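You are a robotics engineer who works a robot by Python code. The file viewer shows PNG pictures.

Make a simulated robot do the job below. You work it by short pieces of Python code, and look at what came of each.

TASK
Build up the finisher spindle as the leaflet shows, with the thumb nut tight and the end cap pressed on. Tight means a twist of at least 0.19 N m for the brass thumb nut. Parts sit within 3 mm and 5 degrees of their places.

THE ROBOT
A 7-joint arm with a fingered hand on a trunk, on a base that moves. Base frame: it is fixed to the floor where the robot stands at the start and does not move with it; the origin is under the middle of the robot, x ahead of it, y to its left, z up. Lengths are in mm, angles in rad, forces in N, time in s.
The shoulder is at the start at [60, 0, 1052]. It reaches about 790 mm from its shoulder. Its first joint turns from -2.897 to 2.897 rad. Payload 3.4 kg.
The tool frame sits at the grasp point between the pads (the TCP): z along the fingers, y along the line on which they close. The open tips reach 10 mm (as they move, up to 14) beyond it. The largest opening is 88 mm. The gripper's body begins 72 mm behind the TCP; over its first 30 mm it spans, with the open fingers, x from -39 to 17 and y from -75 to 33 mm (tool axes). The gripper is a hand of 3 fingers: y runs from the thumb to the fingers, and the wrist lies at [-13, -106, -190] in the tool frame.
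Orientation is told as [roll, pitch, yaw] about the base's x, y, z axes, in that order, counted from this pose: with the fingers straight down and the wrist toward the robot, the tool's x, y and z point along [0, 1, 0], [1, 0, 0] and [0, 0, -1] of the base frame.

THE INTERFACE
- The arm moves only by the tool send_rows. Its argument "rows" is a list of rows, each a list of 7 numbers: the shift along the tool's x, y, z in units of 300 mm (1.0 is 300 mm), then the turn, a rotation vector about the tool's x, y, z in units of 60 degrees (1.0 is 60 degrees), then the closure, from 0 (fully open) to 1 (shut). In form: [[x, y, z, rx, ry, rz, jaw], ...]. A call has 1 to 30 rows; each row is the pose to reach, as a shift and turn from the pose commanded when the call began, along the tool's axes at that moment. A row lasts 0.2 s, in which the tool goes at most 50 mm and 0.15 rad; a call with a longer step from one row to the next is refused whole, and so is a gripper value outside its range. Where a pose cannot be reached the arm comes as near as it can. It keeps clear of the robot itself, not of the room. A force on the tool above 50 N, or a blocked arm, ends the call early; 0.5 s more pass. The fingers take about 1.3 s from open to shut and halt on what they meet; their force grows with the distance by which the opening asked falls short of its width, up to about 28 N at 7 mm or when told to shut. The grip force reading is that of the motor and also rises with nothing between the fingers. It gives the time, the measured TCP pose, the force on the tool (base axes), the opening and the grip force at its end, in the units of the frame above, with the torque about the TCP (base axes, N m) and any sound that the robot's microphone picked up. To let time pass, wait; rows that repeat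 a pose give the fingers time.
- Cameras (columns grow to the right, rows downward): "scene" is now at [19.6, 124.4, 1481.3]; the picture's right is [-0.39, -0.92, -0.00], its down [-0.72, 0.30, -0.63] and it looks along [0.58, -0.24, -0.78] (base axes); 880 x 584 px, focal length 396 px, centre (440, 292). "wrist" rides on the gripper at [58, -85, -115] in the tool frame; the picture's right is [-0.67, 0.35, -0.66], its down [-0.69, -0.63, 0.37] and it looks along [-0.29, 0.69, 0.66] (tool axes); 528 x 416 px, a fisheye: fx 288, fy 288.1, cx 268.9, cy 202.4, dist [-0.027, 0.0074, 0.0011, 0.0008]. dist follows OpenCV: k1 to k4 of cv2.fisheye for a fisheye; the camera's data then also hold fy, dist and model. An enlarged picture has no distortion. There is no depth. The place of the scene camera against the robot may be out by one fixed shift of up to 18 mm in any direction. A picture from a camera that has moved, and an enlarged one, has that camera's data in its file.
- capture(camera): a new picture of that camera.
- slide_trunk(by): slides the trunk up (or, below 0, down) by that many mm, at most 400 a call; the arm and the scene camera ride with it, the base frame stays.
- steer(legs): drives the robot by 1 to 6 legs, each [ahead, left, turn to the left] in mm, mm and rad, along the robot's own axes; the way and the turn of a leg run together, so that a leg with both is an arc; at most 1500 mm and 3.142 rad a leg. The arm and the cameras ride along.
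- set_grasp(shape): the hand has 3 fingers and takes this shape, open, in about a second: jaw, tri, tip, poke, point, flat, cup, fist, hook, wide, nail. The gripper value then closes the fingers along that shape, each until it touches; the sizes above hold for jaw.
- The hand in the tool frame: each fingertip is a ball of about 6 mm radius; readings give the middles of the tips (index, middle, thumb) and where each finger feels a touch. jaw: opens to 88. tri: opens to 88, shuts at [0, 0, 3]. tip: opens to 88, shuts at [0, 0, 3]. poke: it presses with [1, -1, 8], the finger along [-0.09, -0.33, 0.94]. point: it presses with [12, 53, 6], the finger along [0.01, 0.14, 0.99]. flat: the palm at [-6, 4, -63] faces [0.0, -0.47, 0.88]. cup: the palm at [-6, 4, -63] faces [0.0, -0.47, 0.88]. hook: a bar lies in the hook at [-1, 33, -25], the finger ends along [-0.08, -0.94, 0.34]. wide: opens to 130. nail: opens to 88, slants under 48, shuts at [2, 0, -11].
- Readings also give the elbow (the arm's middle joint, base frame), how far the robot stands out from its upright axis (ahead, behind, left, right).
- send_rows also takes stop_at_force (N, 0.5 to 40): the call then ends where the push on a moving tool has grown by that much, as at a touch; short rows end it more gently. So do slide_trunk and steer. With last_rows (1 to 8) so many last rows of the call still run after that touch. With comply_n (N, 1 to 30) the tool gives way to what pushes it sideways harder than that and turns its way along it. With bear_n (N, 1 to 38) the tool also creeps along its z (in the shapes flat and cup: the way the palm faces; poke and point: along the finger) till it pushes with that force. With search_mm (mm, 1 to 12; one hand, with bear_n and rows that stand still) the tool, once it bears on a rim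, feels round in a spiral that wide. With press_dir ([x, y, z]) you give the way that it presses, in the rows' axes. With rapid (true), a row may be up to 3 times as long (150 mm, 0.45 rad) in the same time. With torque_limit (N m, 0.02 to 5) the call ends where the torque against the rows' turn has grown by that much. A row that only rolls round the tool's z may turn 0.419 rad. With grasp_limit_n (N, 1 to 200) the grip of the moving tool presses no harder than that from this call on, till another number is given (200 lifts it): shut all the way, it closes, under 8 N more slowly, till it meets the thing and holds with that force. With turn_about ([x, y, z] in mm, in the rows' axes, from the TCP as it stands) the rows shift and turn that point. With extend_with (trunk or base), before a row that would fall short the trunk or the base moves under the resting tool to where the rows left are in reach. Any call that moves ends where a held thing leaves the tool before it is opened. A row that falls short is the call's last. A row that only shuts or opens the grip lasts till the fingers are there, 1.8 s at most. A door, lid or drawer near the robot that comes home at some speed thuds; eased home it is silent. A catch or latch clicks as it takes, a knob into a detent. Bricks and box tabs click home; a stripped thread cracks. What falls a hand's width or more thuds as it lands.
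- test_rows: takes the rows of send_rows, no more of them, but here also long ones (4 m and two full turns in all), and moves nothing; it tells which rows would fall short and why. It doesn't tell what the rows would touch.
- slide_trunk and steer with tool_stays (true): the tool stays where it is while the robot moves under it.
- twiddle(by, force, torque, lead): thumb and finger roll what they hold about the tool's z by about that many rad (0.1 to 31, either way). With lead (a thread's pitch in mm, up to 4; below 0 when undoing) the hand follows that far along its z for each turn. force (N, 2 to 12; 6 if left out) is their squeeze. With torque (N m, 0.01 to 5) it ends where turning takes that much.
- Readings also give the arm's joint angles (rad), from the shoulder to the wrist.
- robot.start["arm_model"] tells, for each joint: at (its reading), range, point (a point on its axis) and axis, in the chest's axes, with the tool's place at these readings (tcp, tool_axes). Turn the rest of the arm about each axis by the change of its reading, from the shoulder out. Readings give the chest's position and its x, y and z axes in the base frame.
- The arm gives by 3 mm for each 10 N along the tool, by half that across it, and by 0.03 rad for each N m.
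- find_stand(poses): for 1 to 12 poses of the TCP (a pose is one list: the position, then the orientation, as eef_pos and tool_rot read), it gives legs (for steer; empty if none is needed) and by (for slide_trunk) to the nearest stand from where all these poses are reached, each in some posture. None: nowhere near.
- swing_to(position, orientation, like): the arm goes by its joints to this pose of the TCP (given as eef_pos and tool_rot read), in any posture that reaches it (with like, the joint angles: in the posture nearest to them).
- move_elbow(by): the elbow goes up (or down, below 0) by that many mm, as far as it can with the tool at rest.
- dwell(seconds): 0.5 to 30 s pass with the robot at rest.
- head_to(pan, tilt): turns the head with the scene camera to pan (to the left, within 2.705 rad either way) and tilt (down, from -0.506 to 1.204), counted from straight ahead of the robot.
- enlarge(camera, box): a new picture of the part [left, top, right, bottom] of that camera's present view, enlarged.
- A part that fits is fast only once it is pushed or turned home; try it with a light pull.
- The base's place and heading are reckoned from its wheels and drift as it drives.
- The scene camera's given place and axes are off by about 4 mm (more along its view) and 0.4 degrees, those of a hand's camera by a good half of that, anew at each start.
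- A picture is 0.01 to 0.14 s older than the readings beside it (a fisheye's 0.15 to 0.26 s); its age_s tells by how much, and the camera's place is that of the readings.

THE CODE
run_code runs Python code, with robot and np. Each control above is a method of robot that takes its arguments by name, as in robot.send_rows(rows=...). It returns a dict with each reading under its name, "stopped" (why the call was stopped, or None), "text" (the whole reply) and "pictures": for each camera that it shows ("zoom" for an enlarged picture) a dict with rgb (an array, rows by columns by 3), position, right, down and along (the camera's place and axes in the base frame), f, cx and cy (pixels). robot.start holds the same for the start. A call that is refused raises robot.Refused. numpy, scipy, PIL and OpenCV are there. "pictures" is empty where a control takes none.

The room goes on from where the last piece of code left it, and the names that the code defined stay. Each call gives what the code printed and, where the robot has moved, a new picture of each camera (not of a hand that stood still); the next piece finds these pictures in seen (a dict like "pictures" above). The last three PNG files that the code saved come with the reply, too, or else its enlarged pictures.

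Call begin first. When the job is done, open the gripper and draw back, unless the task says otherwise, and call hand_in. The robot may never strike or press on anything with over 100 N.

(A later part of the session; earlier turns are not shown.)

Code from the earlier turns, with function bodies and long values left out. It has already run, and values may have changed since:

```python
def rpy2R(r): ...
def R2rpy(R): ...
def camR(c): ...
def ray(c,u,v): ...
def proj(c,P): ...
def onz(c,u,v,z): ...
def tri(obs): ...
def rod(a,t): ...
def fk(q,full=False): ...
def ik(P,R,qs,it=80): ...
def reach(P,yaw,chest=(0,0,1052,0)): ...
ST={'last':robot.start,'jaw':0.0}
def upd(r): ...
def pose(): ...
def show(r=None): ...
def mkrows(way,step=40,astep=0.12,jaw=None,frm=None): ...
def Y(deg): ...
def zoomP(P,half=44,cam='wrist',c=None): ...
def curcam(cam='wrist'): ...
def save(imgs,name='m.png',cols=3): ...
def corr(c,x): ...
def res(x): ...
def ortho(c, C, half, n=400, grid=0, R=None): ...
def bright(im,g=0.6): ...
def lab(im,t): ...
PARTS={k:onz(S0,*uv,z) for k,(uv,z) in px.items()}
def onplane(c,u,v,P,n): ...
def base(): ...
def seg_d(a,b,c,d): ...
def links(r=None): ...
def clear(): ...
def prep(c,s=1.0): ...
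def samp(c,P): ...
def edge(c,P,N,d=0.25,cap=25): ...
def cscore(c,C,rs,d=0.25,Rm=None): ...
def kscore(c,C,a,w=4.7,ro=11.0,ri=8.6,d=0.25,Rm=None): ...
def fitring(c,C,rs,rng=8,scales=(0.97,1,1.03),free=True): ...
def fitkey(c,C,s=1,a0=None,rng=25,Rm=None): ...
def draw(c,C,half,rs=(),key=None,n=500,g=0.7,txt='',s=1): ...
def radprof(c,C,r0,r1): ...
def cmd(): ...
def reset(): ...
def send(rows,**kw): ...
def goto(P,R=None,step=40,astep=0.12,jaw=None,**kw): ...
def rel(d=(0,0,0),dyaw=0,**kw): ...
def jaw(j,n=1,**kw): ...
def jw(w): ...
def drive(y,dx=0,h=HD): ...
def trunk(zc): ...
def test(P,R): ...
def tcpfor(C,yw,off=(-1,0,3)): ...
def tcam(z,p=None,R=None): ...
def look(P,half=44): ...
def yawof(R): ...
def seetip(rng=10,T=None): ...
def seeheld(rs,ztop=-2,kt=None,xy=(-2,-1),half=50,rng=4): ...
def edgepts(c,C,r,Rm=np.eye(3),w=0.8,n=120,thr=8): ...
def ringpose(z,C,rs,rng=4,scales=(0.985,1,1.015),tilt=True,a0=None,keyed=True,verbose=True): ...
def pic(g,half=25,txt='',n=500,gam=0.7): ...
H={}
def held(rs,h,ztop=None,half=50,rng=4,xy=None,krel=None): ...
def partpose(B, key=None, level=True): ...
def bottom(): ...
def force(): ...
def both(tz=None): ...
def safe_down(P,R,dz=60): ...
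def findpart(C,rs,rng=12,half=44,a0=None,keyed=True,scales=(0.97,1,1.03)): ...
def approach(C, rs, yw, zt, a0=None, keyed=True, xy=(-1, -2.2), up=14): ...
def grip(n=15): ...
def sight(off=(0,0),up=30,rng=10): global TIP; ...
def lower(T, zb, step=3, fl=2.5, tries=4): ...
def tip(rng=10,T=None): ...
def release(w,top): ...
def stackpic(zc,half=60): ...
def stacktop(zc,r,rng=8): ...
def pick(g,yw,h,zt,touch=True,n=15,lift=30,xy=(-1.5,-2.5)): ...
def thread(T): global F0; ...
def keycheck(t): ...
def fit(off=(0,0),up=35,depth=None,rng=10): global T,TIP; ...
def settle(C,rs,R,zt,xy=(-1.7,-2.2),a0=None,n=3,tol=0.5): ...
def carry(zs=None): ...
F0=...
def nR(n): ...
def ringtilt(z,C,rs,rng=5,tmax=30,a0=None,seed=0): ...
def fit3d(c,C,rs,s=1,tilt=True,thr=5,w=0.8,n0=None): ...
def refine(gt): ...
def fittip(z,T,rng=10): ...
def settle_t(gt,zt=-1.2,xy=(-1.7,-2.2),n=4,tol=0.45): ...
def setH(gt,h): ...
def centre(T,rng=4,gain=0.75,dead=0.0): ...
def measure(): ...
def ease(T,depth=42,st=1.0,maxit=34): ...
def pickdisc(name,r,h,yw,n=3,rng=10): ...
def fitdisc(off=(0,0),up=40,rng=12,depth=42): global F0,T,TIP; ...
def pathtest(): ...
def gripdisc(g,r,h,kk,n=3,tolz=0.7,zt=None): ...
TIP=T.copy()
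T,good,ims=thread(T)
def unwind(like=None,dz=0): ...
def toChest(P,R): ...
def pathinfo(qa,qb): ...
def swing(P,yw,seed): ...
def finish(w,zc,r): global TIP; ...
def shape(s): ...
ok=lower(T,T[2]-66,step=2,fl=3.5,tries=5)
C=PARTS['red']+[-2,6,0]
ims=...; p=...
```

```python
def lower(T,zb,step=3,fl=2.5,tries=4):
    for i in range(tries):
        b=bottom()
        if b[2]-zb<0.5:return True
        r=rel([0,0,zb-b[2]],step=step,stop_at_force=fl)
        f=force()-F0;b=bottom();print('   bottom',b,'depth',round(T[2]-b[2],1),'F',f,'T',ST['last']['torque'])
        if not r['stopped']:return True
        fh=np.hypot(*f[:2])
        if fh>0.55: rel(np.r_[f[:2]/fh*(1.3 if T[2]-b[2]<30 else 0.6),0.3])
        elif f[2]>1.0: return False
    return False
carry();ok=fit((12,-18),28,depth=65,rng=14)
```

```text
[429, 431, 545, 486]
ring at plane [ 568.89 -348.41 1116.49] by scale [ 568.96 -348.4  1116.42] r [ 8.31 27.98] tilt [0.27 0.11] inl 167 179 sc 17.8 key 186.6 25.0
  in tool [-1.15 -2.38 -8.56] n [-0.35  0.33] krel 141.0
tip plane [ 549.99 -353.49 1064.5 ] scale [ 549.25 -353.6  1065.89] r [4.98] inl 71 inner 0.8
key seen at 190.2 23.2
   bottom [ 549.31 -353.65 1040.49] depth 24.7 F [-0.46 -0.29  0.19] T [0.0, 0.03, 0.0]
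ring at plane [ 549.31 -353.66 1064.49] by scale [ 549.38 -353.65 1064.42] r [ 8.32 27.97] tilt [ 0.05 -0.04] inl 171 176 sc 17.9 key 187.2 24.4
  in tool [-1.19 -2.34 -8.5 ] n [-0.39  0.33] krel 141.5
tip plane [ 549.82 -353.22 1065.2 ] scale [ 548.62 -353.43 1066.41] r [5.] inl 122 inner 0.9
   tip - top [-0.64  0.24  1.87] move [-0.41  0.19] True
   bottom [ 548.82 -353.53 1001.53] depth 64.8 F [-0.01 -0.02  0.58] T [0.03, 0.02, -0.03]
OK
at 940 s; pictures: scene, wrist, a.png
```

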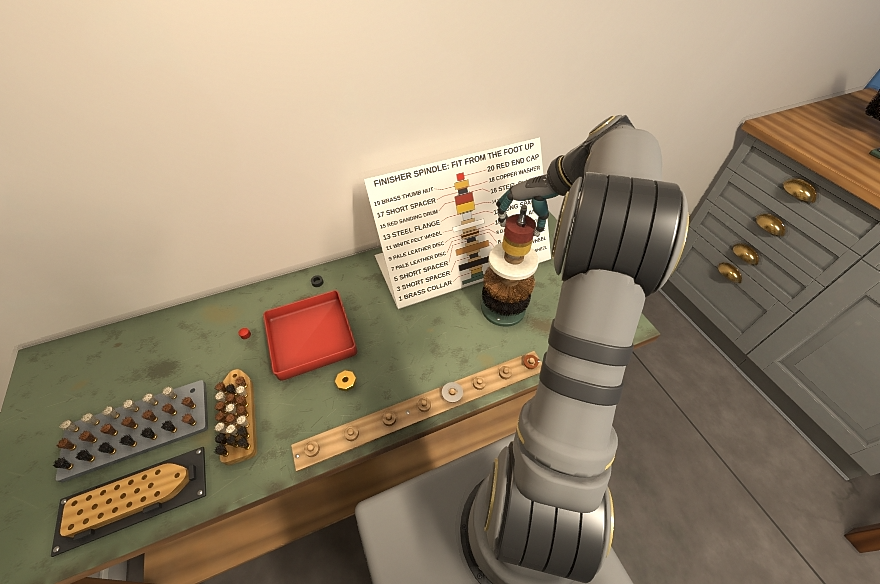

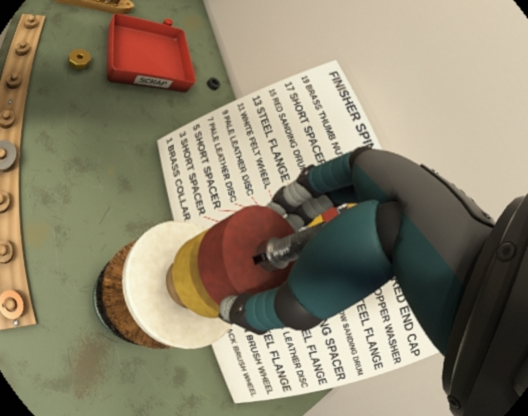

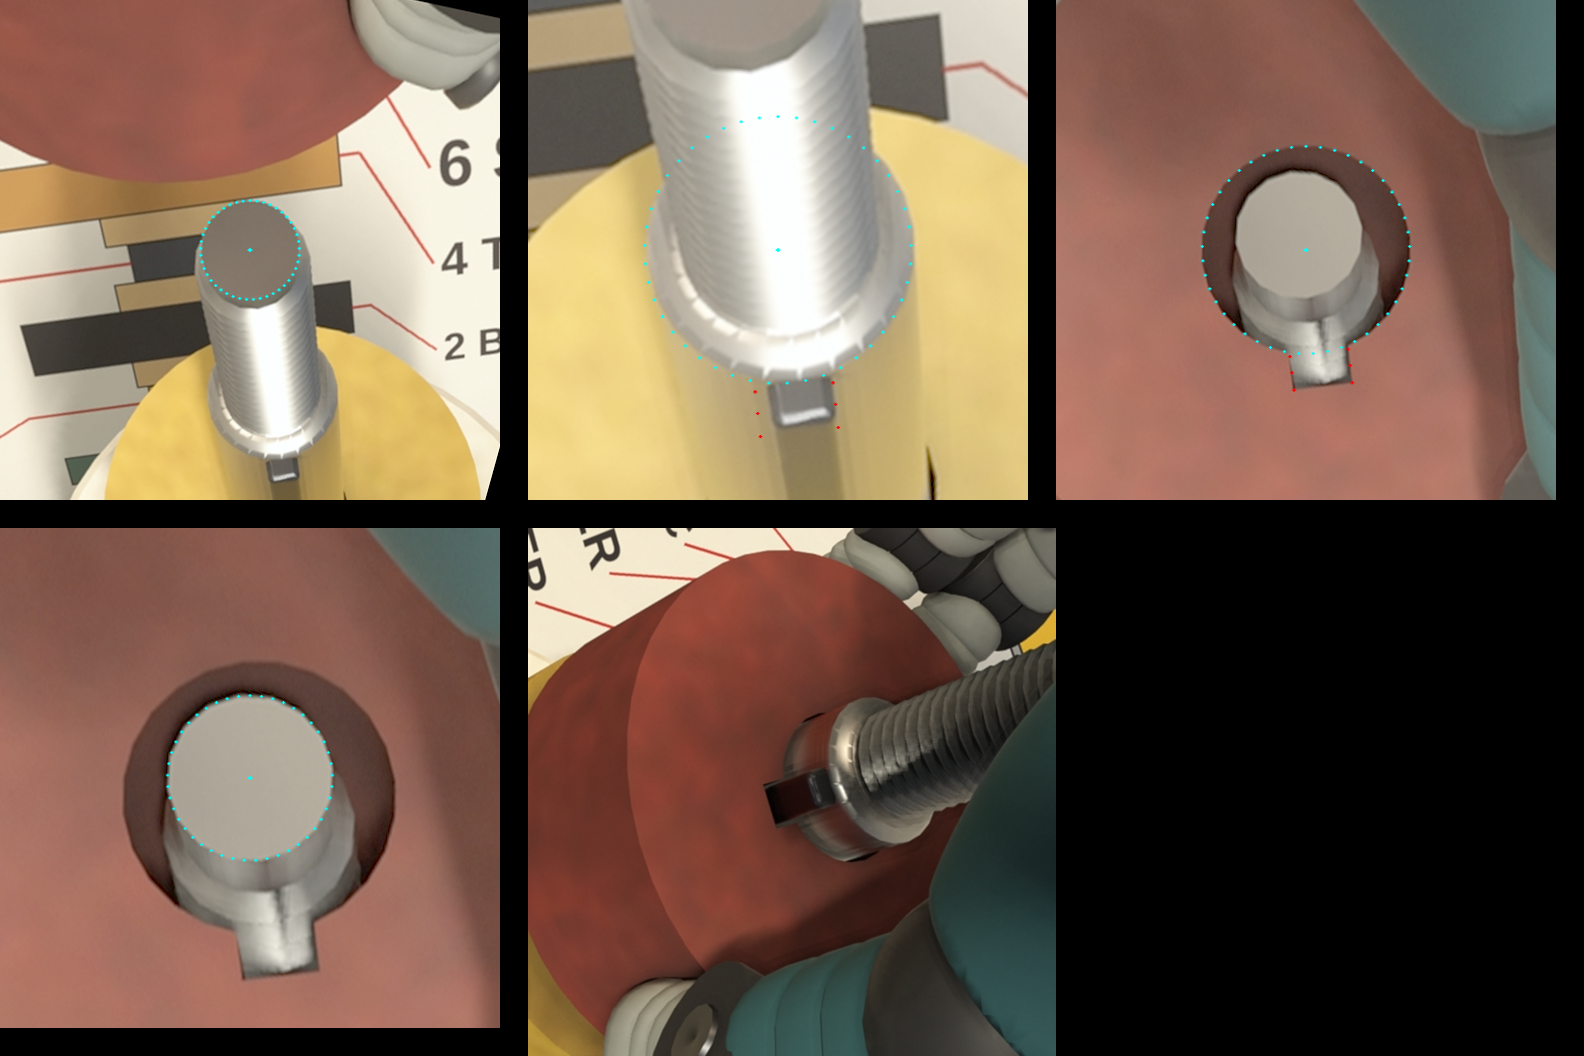

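```python
ims=finish(72,1017,28)
goto([430,-220,1125],-10)
drive(-150,dx=-130)
g,ok=pickdisc('f2',21,3,-5,n=3);save(ims+[pic(g,35,gam=.6)],'a.png')
if ok: pathtest()
```

```text
released []
ring at plane [ 548.05 -349.75 1017.  ] by scale [ 549.26 -351.09 1014.38] r [27.67] tilt [0.55 0.01] inl 98 111 sc 21.3 key None 0.0
base [-59.9, -148.2, 0.117] tcp [327.3, -190.8, 1122.7]
clear [480, 337, 301, 256]
[1.087, 0.689, 0.822, 2.4, 0.59, -0.501, -0.979]
ring at plane [ 366.03 -172.41  781.3 ] by scale [ 367.7  -173.76  778.09] r [ 8.15 20.56] tilt [0.03 0.08] inl 174 201 sc 20.7 key 257.0 24.9
ring at plane [ 371.98 -175.14  778.09] by scale [ 370.47 -173.89  780.36] r [ 8.47 21.38] tilt [-0.04  0.  ] inl 157 188 sc 18.0 key 257.5 24.8
refined [ 369.77 -173.1   780.21] n [0. 0. 1.] r [ 8.31 20.97] inl 158 | tool [-0.19 -2.93 -0.48] [0.09 0.06]
refined [ 368.6  -172.73  781.72] n [0. 0. 1.] r [ 8.44 21.28] inl 144 | tool [-1.15 -3.29 -2.31] [0.12 0.07]
refined [ 368.2  -173.04  782.22] n [0. 0. 1.] r [ 8.37 21.09] inl 150 | tool [-1.8  -3.11 -1.92] [0.13 0.08]
refined [ 369.98 -173.3   781.68] n [0. 0. 1.] r [ 8.29 20.9 ] inl 134 | tool [-1.9  -1.31 -1.38] [0.08 0.05]
refined [ 370.02 -173.27  781.63] n [ 0. -0.  1.] r [ 8.32 20.99] inl 139 | tool [-1.87 -1.27 -1.33] [0.02 0.07]
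w 36.8 g 2.2 [[5.1, 23.0, 3.0], [-8.5, 24.7, 2.3], [0.1, -25.1, 3.0]] [[3.3, 18.9, 2.3], [-9.5, 19.2, 2.7], [0.5, -20.2, 3.0]] [0.17, 0.0, 0.04]
ring at plane [ 369.09 -173.89  781.3 ] by scale [ 368.84 -173.67  781.66] r [ 8.34 21.06] tilt [-0.22 -0.05] inl 130 166 sc 15.4 key 257.9 24.7
  in tool [-2.37 -2.42 -1.36] n [-0.   -0.22] krel 263.0
ring at plane [ 368.78 -173.71  785.96] by scale [ 369.01 -173.91  785.62] r [ 8.23 20.95] tilt [-0.44 -0.47] inl 109 171 sc 15.3 key 258.4 19.4
  in tool [-2.47 -2.24 -1.02] n [-0.43 -0.4 ] krel 263.5
ring at plane [ 369.06 -174.05  805.54] by scale [ 368.81 -173.83  805.91] r [ 8.4  21.04] tilt [-0.21 -0.02] inl 143 164 sc 14.3 key 257.9 23.4
  in tool [-2.37 -2.46 -1.4 ] n [ 0.07 -0.22] krel 263.0
[1.052, 0.785, 0.784, 2.358, 0.555, -0.559, -0.983]
every row is in reach
at 966 s; pictures: scene, wrist, a.png
```

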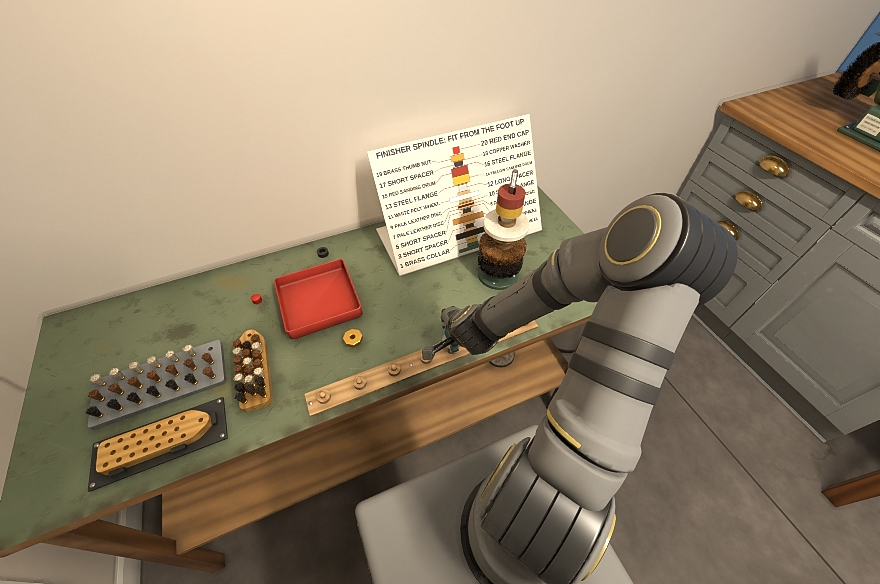

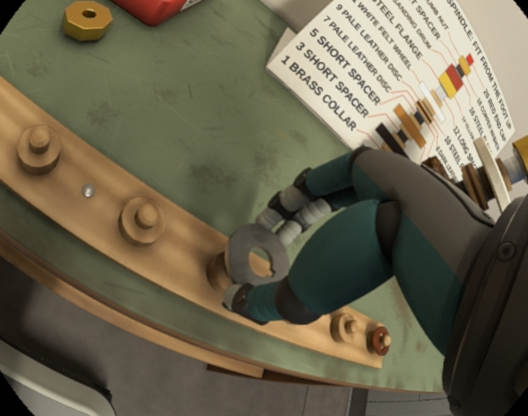

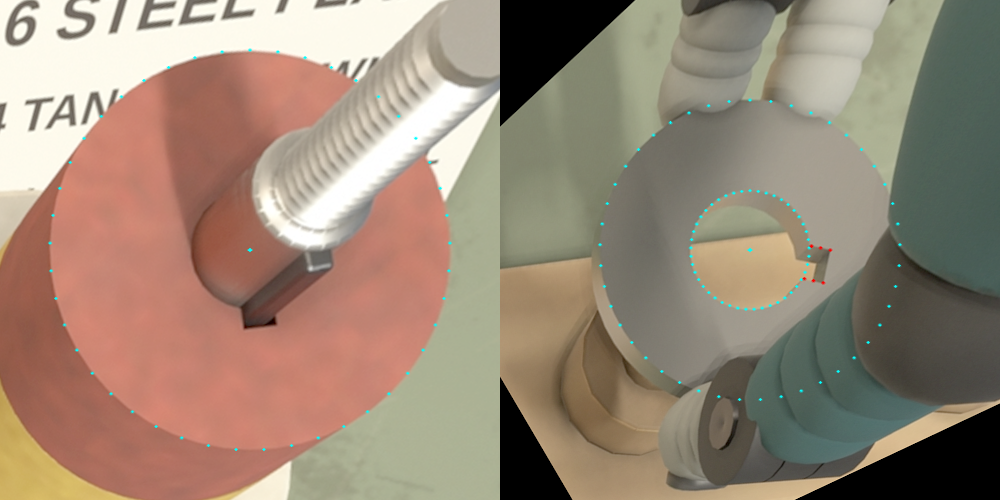

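```python
carry();print(ST['last']['joint angles']);P,R2=partpose(TIP+[0,0,45])
tt=robot.test_rows(rows=mkrows([(P,R2),(P-[0,0,88],R2)],step=30,astep=.15,frm=cmd()))['text'];print(tt)
if tt.startswith('every'): ok=fitdisc((0,0),40,14,depth=39);print(ST['last']['joint angles'])
```

```text
[566, 334, 296, 252]
[0.182, -0.286, -0.045, 2.108, 0.002, 0.674, -0.024]
every row is in reach
fingertips at the last pose, as now bent (base frame): [[563.0, -375.0, 1020.0], [549.0, -380.0, 1020.0], [547.0, -329.0, 1021.0]]
ring at plane [ 548.84 -353.88 1107.46] by scale [ 548.89 -353.75 1107.61] r [ 8.36 21.01] tilt [-0.13 -1.1 ] inl 160 179 sc 15.5 key 186.2 24.9
  in tool [-2.61 -2.22 -1.55] n [-0.29  0.85] krel 262.5
tip plane [ 548.37 -351.81 1064.5 ] scale [ 548.49 -351.54 1064.95] r [4.95] inl 122 inner 1.6
key seen at 187.7 23.7
ring at plane [ 548.53 -351.52 1069.79] by scale [ 548.55 -351.48 1069.83] r [ 8.34 20.99] tilt [-0.08 -0.05] inl 154 172 sc 16.0 key 186.7 24.4
  in tool [-2.6  -2.26 -1.59] n [-0.41  0.86] krel 262.5
tip plane [ 548.29 -352.33 1064.77] scale [ 548.5  -351.81 1065.39] r [4.97] inl 83 inner 1.5
   tip - top [-0.07 -0.38 -4.5 ] move [-0.04 -0.29] True
   bottom [ 548.76 -351.17 1059.5 ] depth 5.8 F [ 0.41 -0.34 -0.13] T [0.0, 0.02, 0.01]
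ring at plane [ 548.75 -351.18 1062.5 ] by scale [ 548.78 -351.11 1062.58] r [ 8.34 21.  ] tilt [-0.07 -0.12] inl 143 166 sc 16.0 key 186.7 24.5
  in tool [-2.56 -2.32 -1.67] n [-0.45  0.91] krel 262.5
tip plane [ 548.71 -351.88 1065.33] scale [ 548.91 -351.39 1065.87] r [4.97] inl 115 inner 1.0
   tip - top [ 0.11 -0.33  3.24] move [ 0.11 -0.26] True
   bottom [ 549.15 -351.06 1048.81] depth 17.0 F [ 0.29 -0.24 -0.5 ] T [0.0, 0.01, 0.0]
ring at plane [ 549.16 -351.06 1051.81] by scale [ 549.16 -351.08 1051.79] r [ 8.33 20.98] tilt [ 0.03 -0.16] inl 121 153 sc 15.1 key 186.7 24.4
  in tool [-2.57 -2.3  -1.65] n [-0.4   0.96] krel 262.5
tip plane [ 549.05 -351.91 1065.82] scale [ 549.48 -350.85 1066.86] r [4.99] inl 112 inner 1.0
   tip - top [ 0.28  0.12 14.97] move [0.22 0.07] True
   bottom [ 549.31 -351.01 1036.83] depth 29.9 F [ 0.24 -0.36 -0.33] T [0.0, -0.02, 0.01]
  depth 30.8 F [ 0.08 -0.45 -0.02] shift [ 0.06 -0.09 -0.12] dn [-0.02 -0.1 ] inl 123 mv [0. 0.]
  depth 31.9 F [ 0.33 -0.09 -0.37] shift [ 0.02 -0.05 -0.05] dn [ 0.01 -0.02] inl 118 mv [0. 0.]
  depth 32.9 F [-0.17 -0.28 -0.22] shift [ 0.06 -0.11 -0.14] dn [-0.03 -0.07] inl 119 mv [0. 0.]
  depth 34.0 F [ 0.31 -0.58 -0.33] shift [ 0.08 -0.12 -0.11] dn [-0.16 -0.07] inl 113 mv [0. 0.]
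  depth 34.9 F [ 0.25 -0.35 -0.06] shift [ 0.03 -0.04 -0.  ] dn [-0.19  0.02] inl 113 mv [0. 0.]
  depth 35.9 F [ 0.69 -0.37 -0.06] shift [ 0.06 -0.03 -0.07] dn [ 0.21 -0.02] inl 111 mv [0. 0.]
  depth 36.8 F [ 0.8   0.14 -0.22] shift [ 0.26 -0.03  0.02] dn [-0.36  0.02] inl 126 mv [0. 0.]
  depth 37.9 F [ 0.31 -0.26 -0.11] shift [ 0.17 -0.1  -0.07] dn [0.06 0.06] inl 100 mv [0. 0.]
  depth 39.0 F [ 0.17 -0.27  0.13] shift [ 0.13 -0.14 -0.06] dn [-0.12 -0.01] inl 106 mv [0. 0.]
  depth 41.2 F [ 0.47 -0.01 -0.01] shift [ 0.23 -0.18 -0.13] dn [0.24 0.02] inl 102 mv [0. 0.]
OK
[0.278, 0.834, -0.091, 0.923, -0.574, 1.138, 1.29]
at 996 s; pictures: scene, wrist, a.png
```

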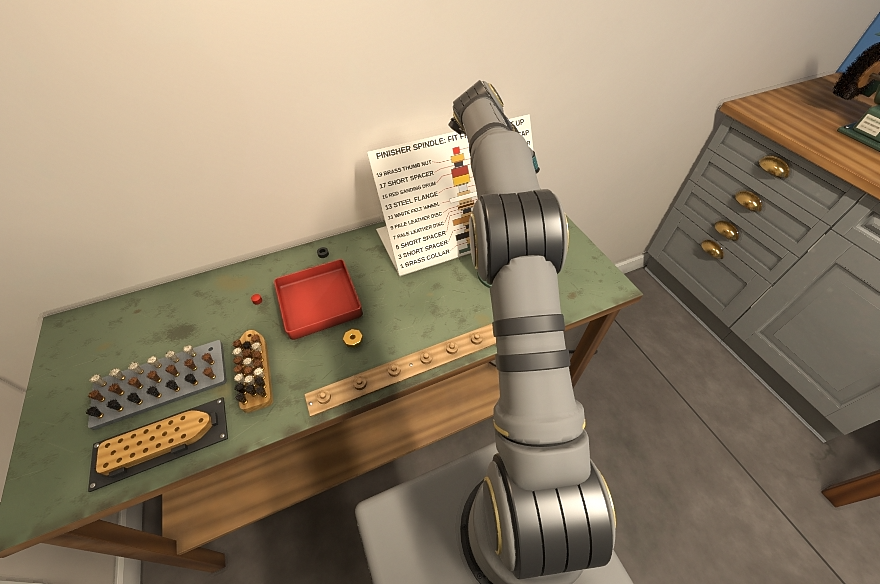

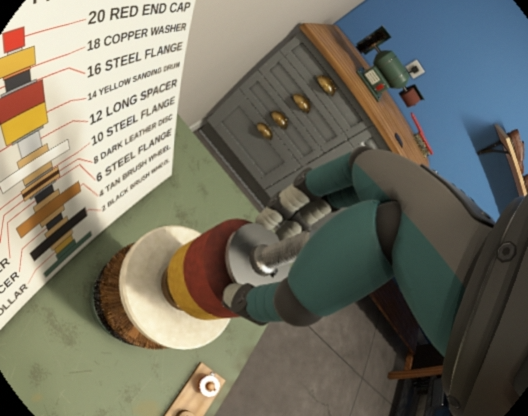

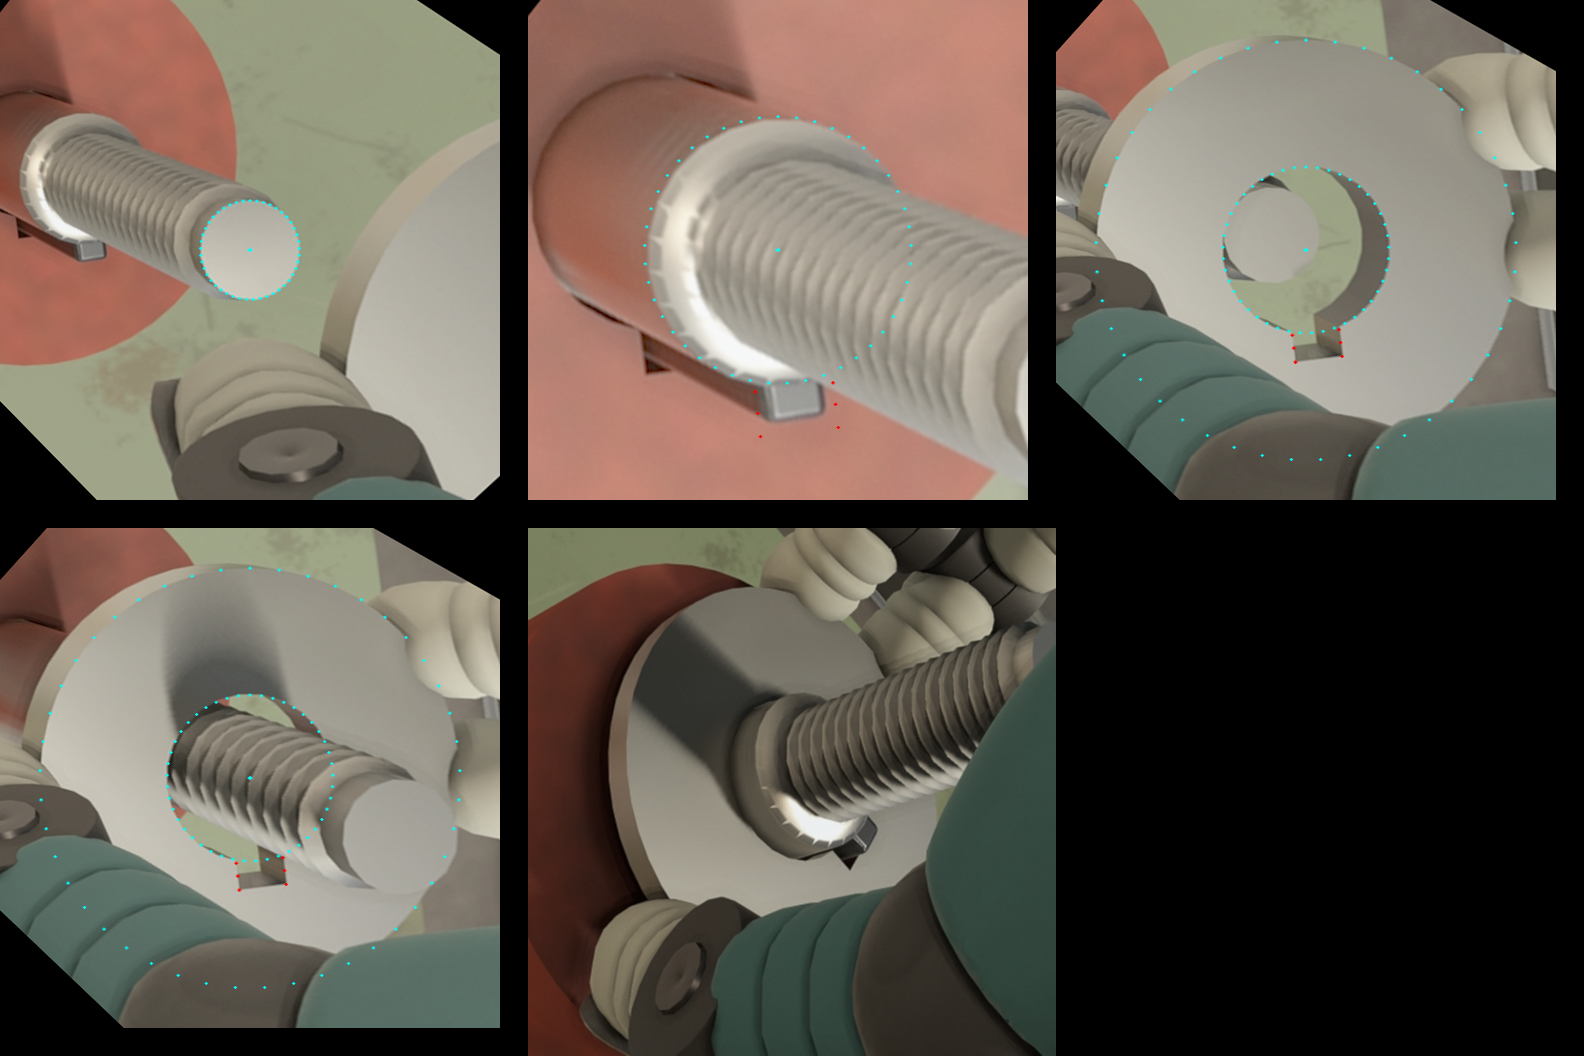

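```python
ims=finish(56,1018.5,21)
goto([440,-150,1125],-30,jaw=jw(42))
drive(90,dx=12)
trunk(1020)
C=PARTS['sp1']+[-3,7,0];C[2]=773
print(test(C,-42))
goto([620,70,950],-42);goto(C+[-45,0,55],-42);print(ST['last']['joint angles'])
g=findpart(C,[8.3,14.5],14);ims+=[pic(g,90,gam=.5)]
z=look(C+[30,0,0],110);ims+=[bright(ortho(z,np.r_[g['C'][:2],761],100,500,10),.6)]
save(ims,'a.png')
```

```text
released []
ring at plane [ 548.4  -349.59 1018.5 ] by scale [ 548.32 -349.5  1018.68] r [21.02] tilt [ 0.6  -0.25] inl 107 116 sc 22.7 key None 0.0
base [47.7, 89.4, 0.109] tcp [544.9, 83.8, 1122.1]
every row is in reach
fingertips at the last pose, as now bent (base frame): [[769.0, 47.0, 768.0], [760.0, 36.0, 769.0], [724.0, 81.0, 770.0]]
[0.141, 0.904, 0.145, 1.229, -0.901, 0.719, 1.381]
ring at plane [745.13  66.4  773.  ] by scale [745.4   66.02 772.32] r [ 8.29 14.43] tilt [-0.04 -0.02] inl 205 222 sc 21.8 key 214.0 25.0
at 1010 s; pictures: scene, wrist, a.png
```

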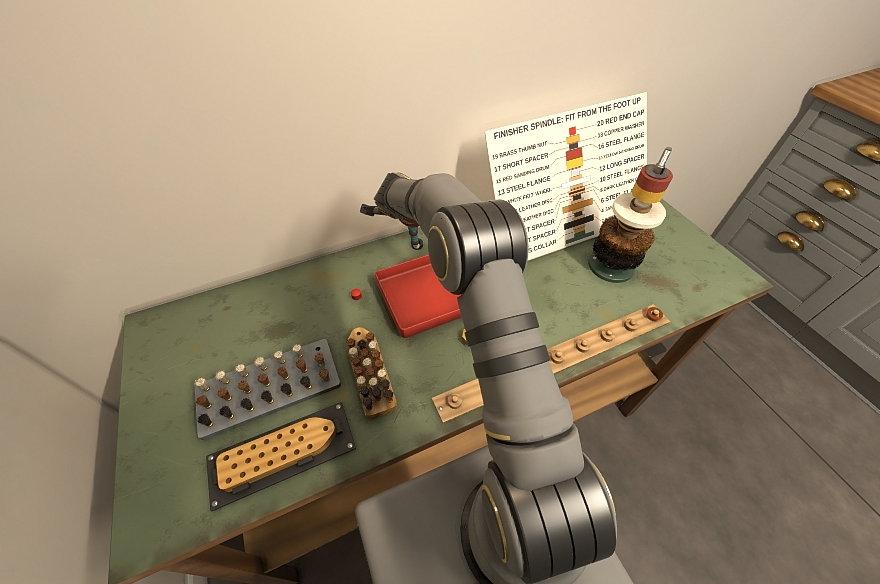

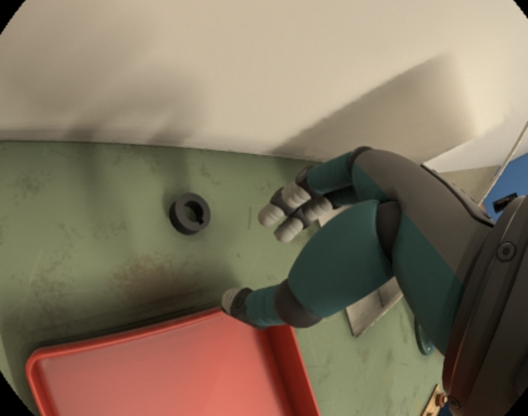

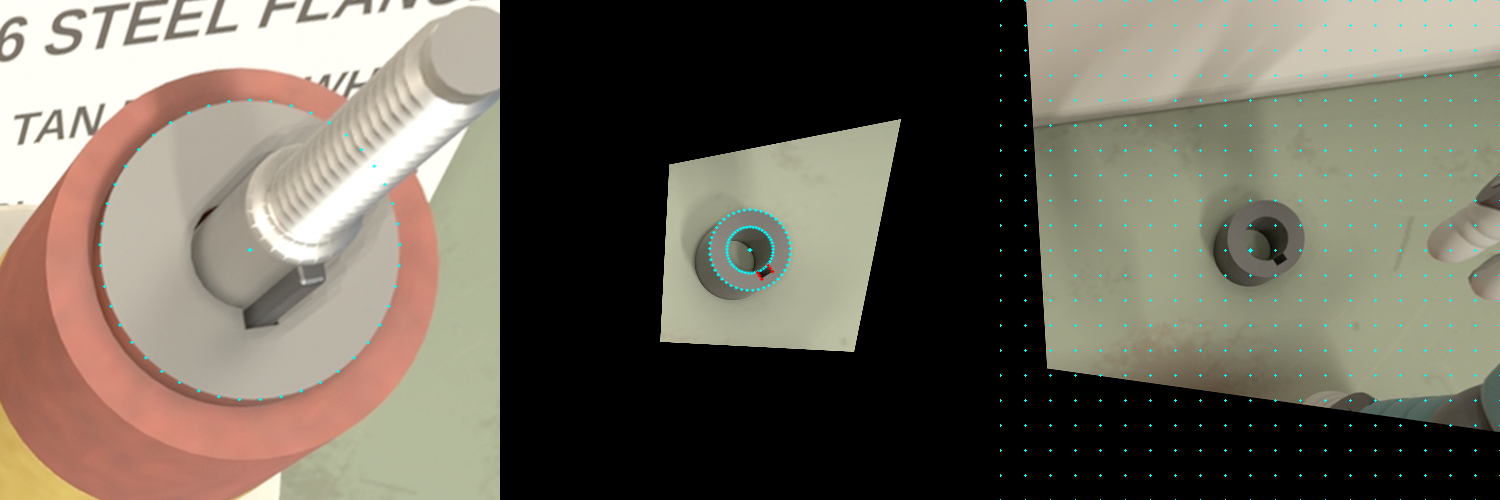

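```python
import inspect
g=pick(g,-42,12,-4.7,n=9)
show();save([pic(g),g['z']['rgb']],'a.png',2)
```

```text
ring at plane [743.56  66.38 772.32] by scale [743.24  68.03 774.37] r [ 8.46 14.73] tilt [-0.11  0.  ] inl 199 212 sc 20.9 key 213.5 25.0
STOPPED: stopped in row 5: the force on the tool changed by as much as was asked; the commanded pose now lies on the row's line, as far along as the tool got
ring at plane [745.27  67.91 774.37] by scale [745.29  67.81 774.25] r [ 8.3  14.48] tilt [ 0.07 -0.02] inl 221 232 sc 22.8 key 214.0 25.0
pre-grip in tool [-1.24 -1.65 -4.69]
w 23.5 g 6.3 [[4.5, 14.7, 3.6], [-10.1, 16.2, 3.3], [-0.2, -20.3, 2.8]] [[4.0, 11.0, 3.4], [-8.0, 12.0, 3.6], [-1.0, -15.7, 2.9]] [0.22, -0.13, 0.35]
F [ 0.09 -0.23  0.19]
ring at plane [743.31  67.33 804.5 ] by scale [743.34  67.19 804.35] r [ 8.32 14.46] tilt [-0.68 -0.58] inl 177 197 sc 19.8 key 216.9 18.6
  in tool [-2.65 -2.76 -4.55] n [-1.   -0.04] krel 258.8
t 1018.8 pos [746.8, 66.8, 800.5] rot [ -0.11  -0.11 -42.17] F [0.1, -0.5, 0.1] T [0.02, -0.02, 0.0] w 23.5 g 6.4
at 1019 s; pictures: scene, wrist, a.png
```

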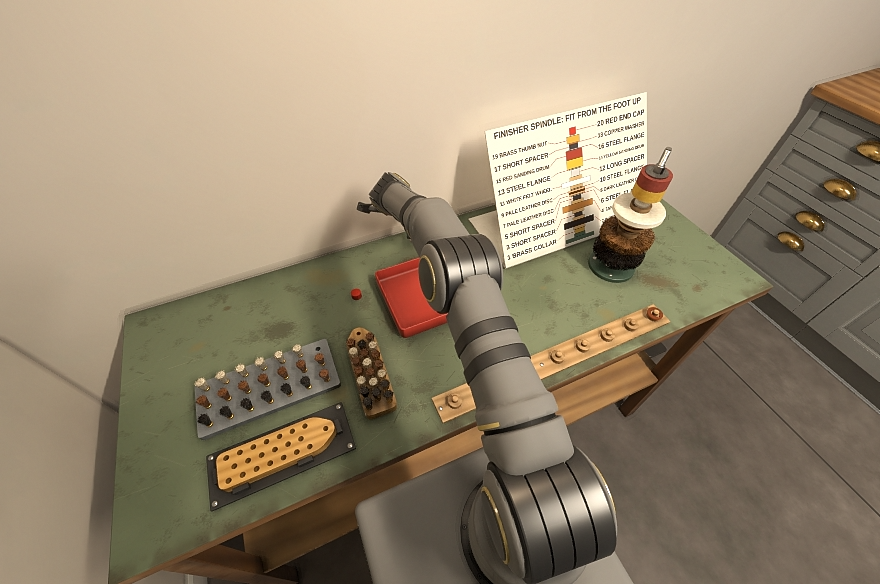

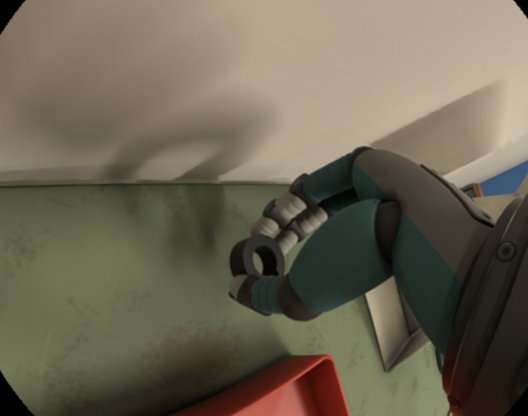

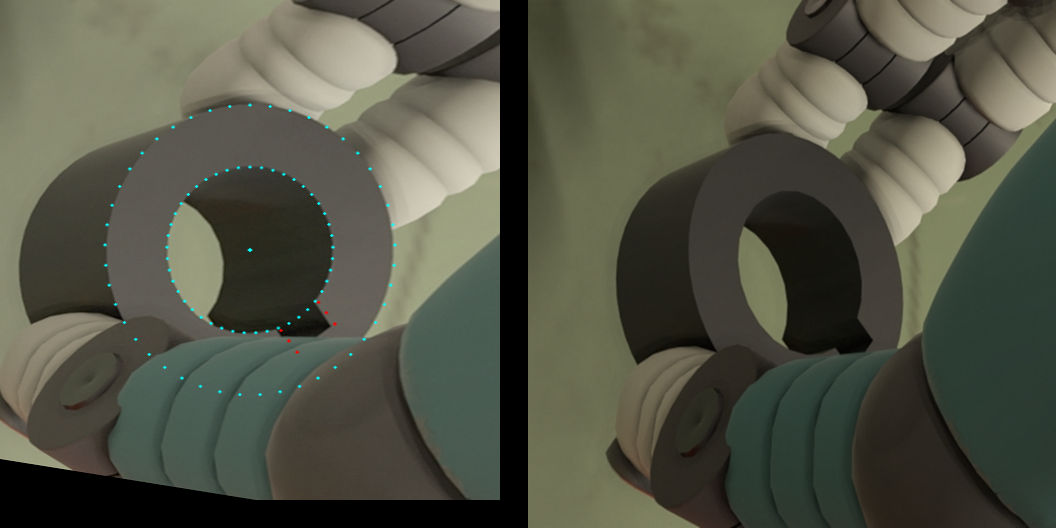

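```python
goto([700,60,900],step=25);goto([520,50,1080],step=30);show();print(ST['last']['joint angles'])
trunk(1100);show()
goto([500,50,1135],step=30)
drive(-170,dx=-30);show();print(ST['last']['joint angles'])
g=held(H['rs'],H['h'],krel=H['krel'])
print(pathtest(), yawof(partpose(TIP)[1]))
save([pic(g)],'a.png',1)
```

```text
t 1023.1 pos [518.4, 47.8, 1081.4] rot [  0.    -0.23 -42.17] F [-0.4, -0.1, 0.2] T [0.02, -0.02, 0.02] w 21.8 g 6.1
[0.265, -0.086, 0.192, 1.801, -0.508, 0.993, 0.962]
t 1024.6 pos [518.5, 49.5, 1159.0] rot [ -0.11  -0.11 -42.17] F [0.5, 1.0, -0.1] T [0.01, -0.01, 0.02] w 21.8 g 6.5
base [37.4, -179.0, 0.113] tcp [489.5, -212.7, 1136.0]
t 1027.5 pos [489.5, -212.7, 1136.0] rot [ -0.06  -0.11 -41.83] F [-0.1, 0.5, 0.6] T [-0.03, -0.03, 0.01] w 22.2 g 6.0
[0.318, -0.152, 0.239, 1.936, -0.506, 0.929, 0.991]
ring at plane [ 485.98 -212.91 1140.54] by scale [ 485.95 -212.76 1140.7 ] r [ 8.35 14.5 ] tilt [1.5  0.43] inl 180 200 sc 19.9 key 215.4 17.0
  in tool [-2.42 -2.59 -4.7 ] n [1.26 0.94] krel 257.3
every row is in reach
True -70.5759824977761
at 1027 s; pictures: scene, wrist, a.png
```

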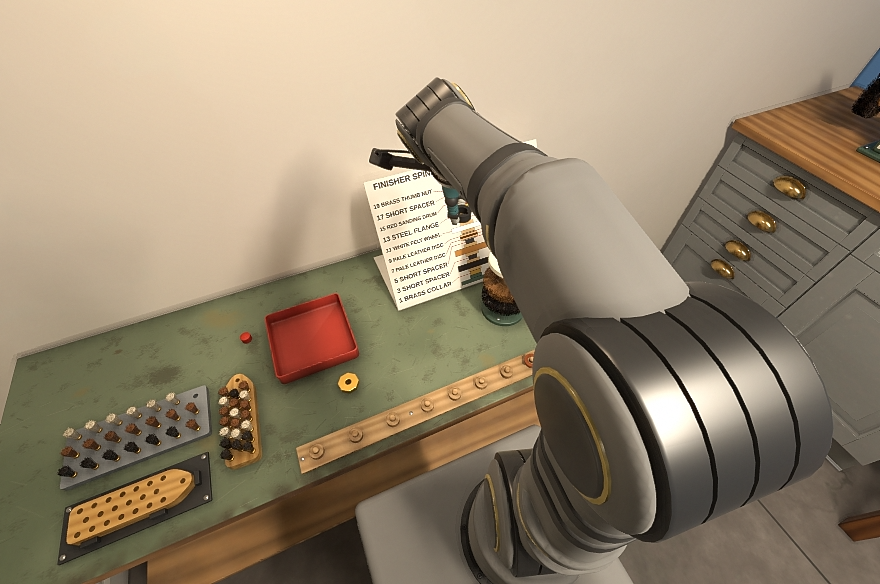

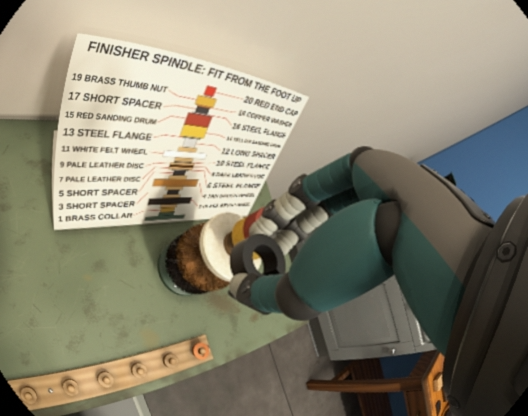

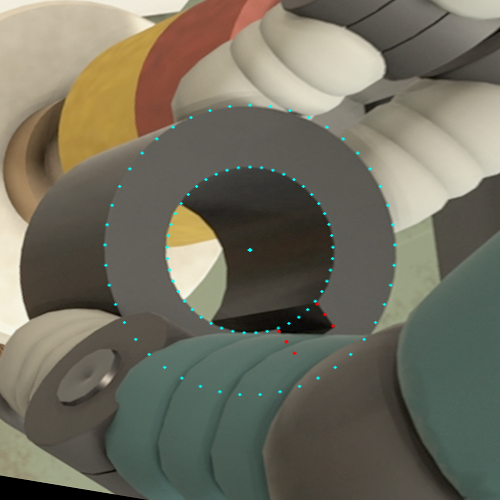

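```python
ok=fit((0,0),35,depth=44,rng=14);show()
```

```text
ring at plane [ 548.18 -350.5  1111.43] by scale [ 548.16 -350.58 1111.35] r [ 8.33 14.47] tilt [-0.93  0.06] inl 177 194 sc 19.1 key 188.7 16.5
  in tool [-3.14 -2.64 -4.64] n [0.4  0.61] krel 259.3
tip plane [ 547.69 -353.98 1064.5 ] scale [ 547.72 -353.9  1064.62] r [4.94] inl 121 inner 0.9
key seen at 187.7 24.8
   bottom [ 547.67 -354.33 1051.72] depth 12.8 F [0.23 0.33 0.32] T [-0.03, 0.0, -0.01]
ring at plane [ 547.74 -353.86 1063.72] by scale [ 547.71 -353.97 1063.6 ] r [ 8.31 14.47] tilt [-0.35  0.43] inl 142 177 sc 17.7 key 186.7 12.5
  in tool [-2.99 -2.99 -4.52] n [0.24 0.06] krel 259.3
tip plane [ 549.   -353.31 1064.56] scale [ 549.68 -351.24 1066.86] r [5.05] inl 113 inner 1.0
   tip - top [1.95 2.9  2.91] move [1.24 1.51] True
   bottom [ 548.39 -353.   1022.44] depth 44.2 F [ 0.3  -1.35  0.7 ] T [-0.02, -0.01, 0.04]
OK
t 1040.0 pos [551.1, -353.8, 1028.6] rot [  0.52  -0.52 -72.54] F [-0.7, -2.1, 0.1] T [-0.02, -0.01, 0.04] w 21.3 g 8.3
at 1040 s; pictures: scene, wrist, a.png
```

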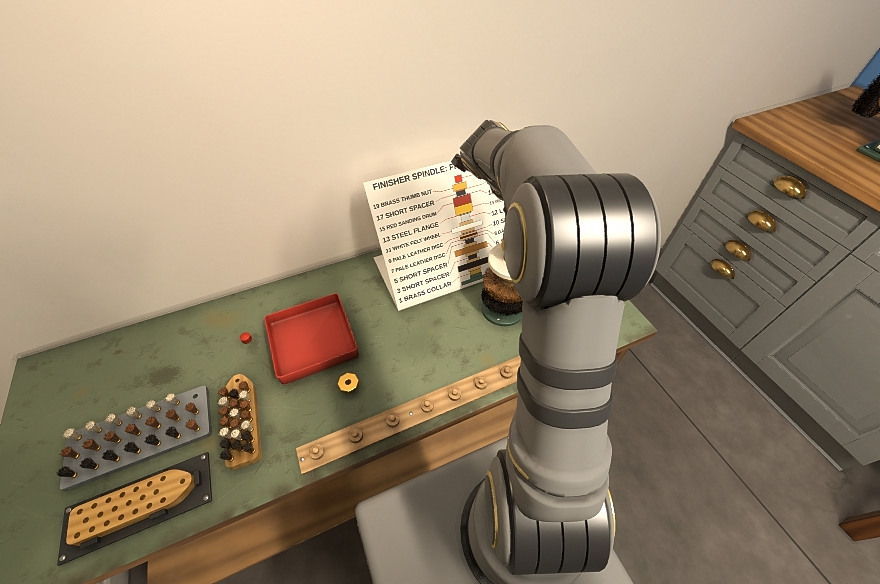

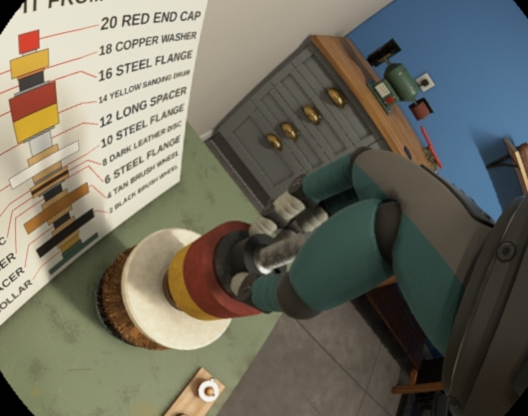

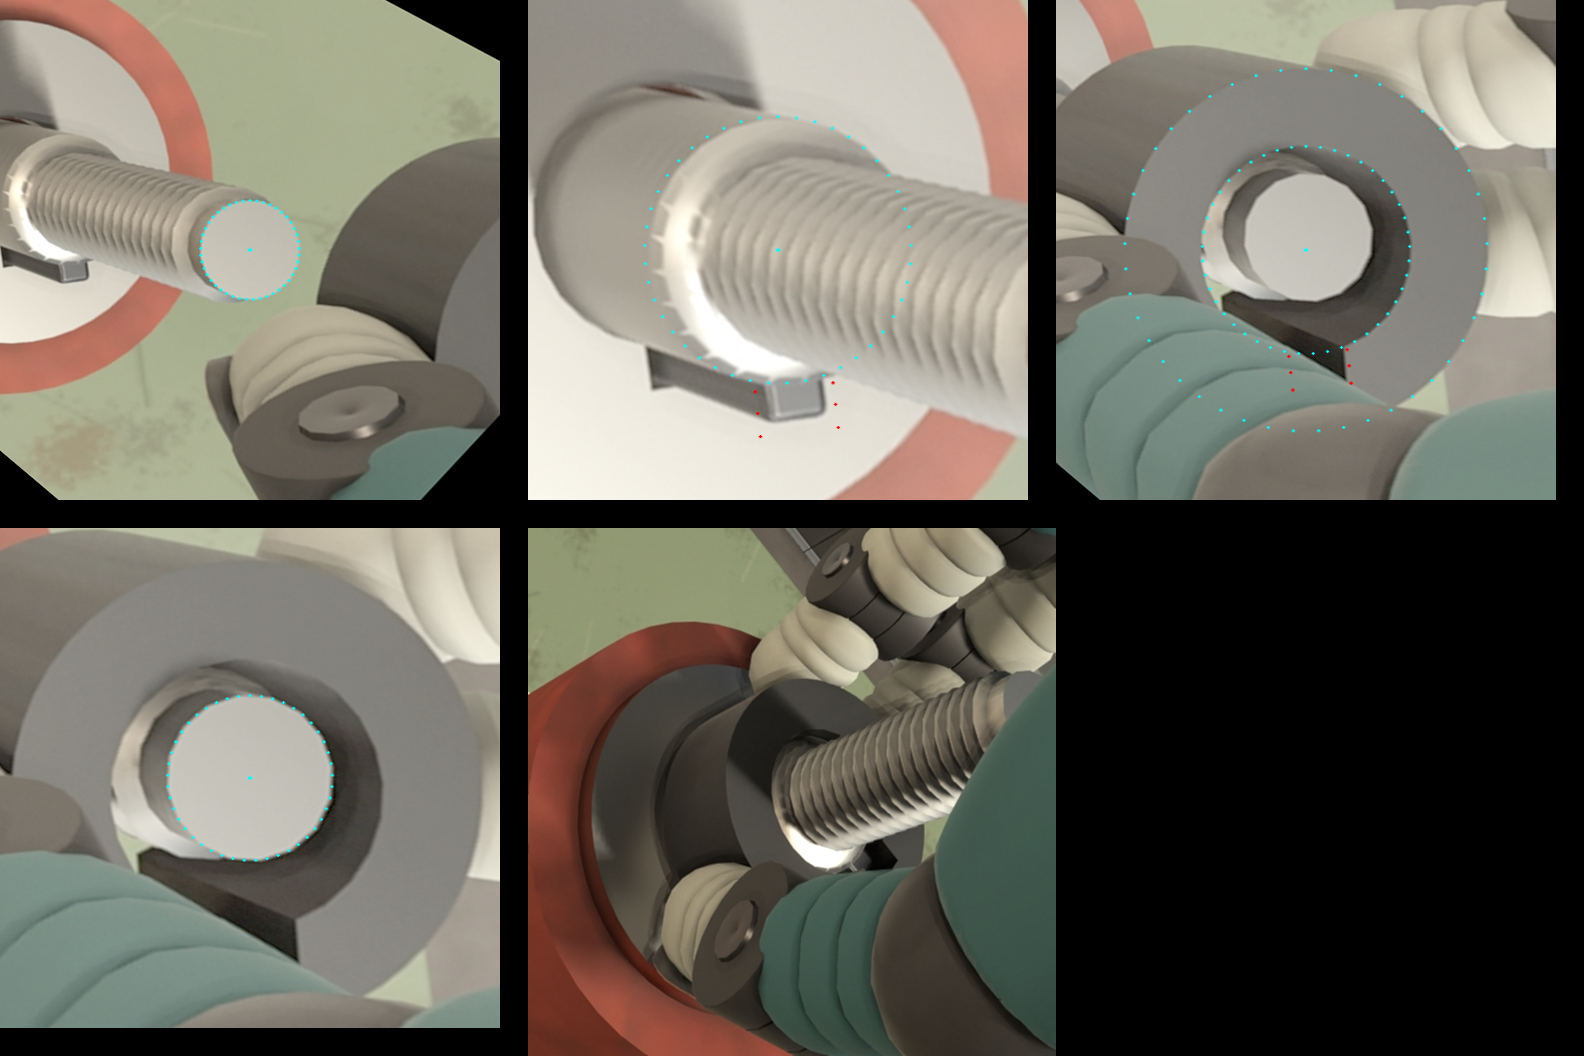

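```python
rel([0,-0.5,-1.5],step=2,stop_at_force=2)
ims=finish(44,1030.5,14.5);show()
t=tip(8);ims+=[pic(t,20,gam=.6),look(TIP-[0,0,25],44)['rgb']];save(ims,'a.png',3)
```

```text
released []
ring at plane [ 546.5  -352.51 1030.5 ] by scale [ 546.5  -352.51 1030.49] r [14.5] tilt [ 0.12 -0.29] inl 87 99 sc 18.1 key None 0.0
t 1046.5 pos [492.0, -329.3, 1124.9] rot [ -0.34   0.   -30.08] F [-0.6, -1.1, -0.5] T [0.02, -0.02, 0.03] w 44.7 g 0.2
tip plane [ 547.31 -353.18 1064.5 ] scale [ 546.57 -352.33 1065.77] r [4.98] inl 109 inner 0.5
at 1046 s; pictures: scene, wrist, a.png
```

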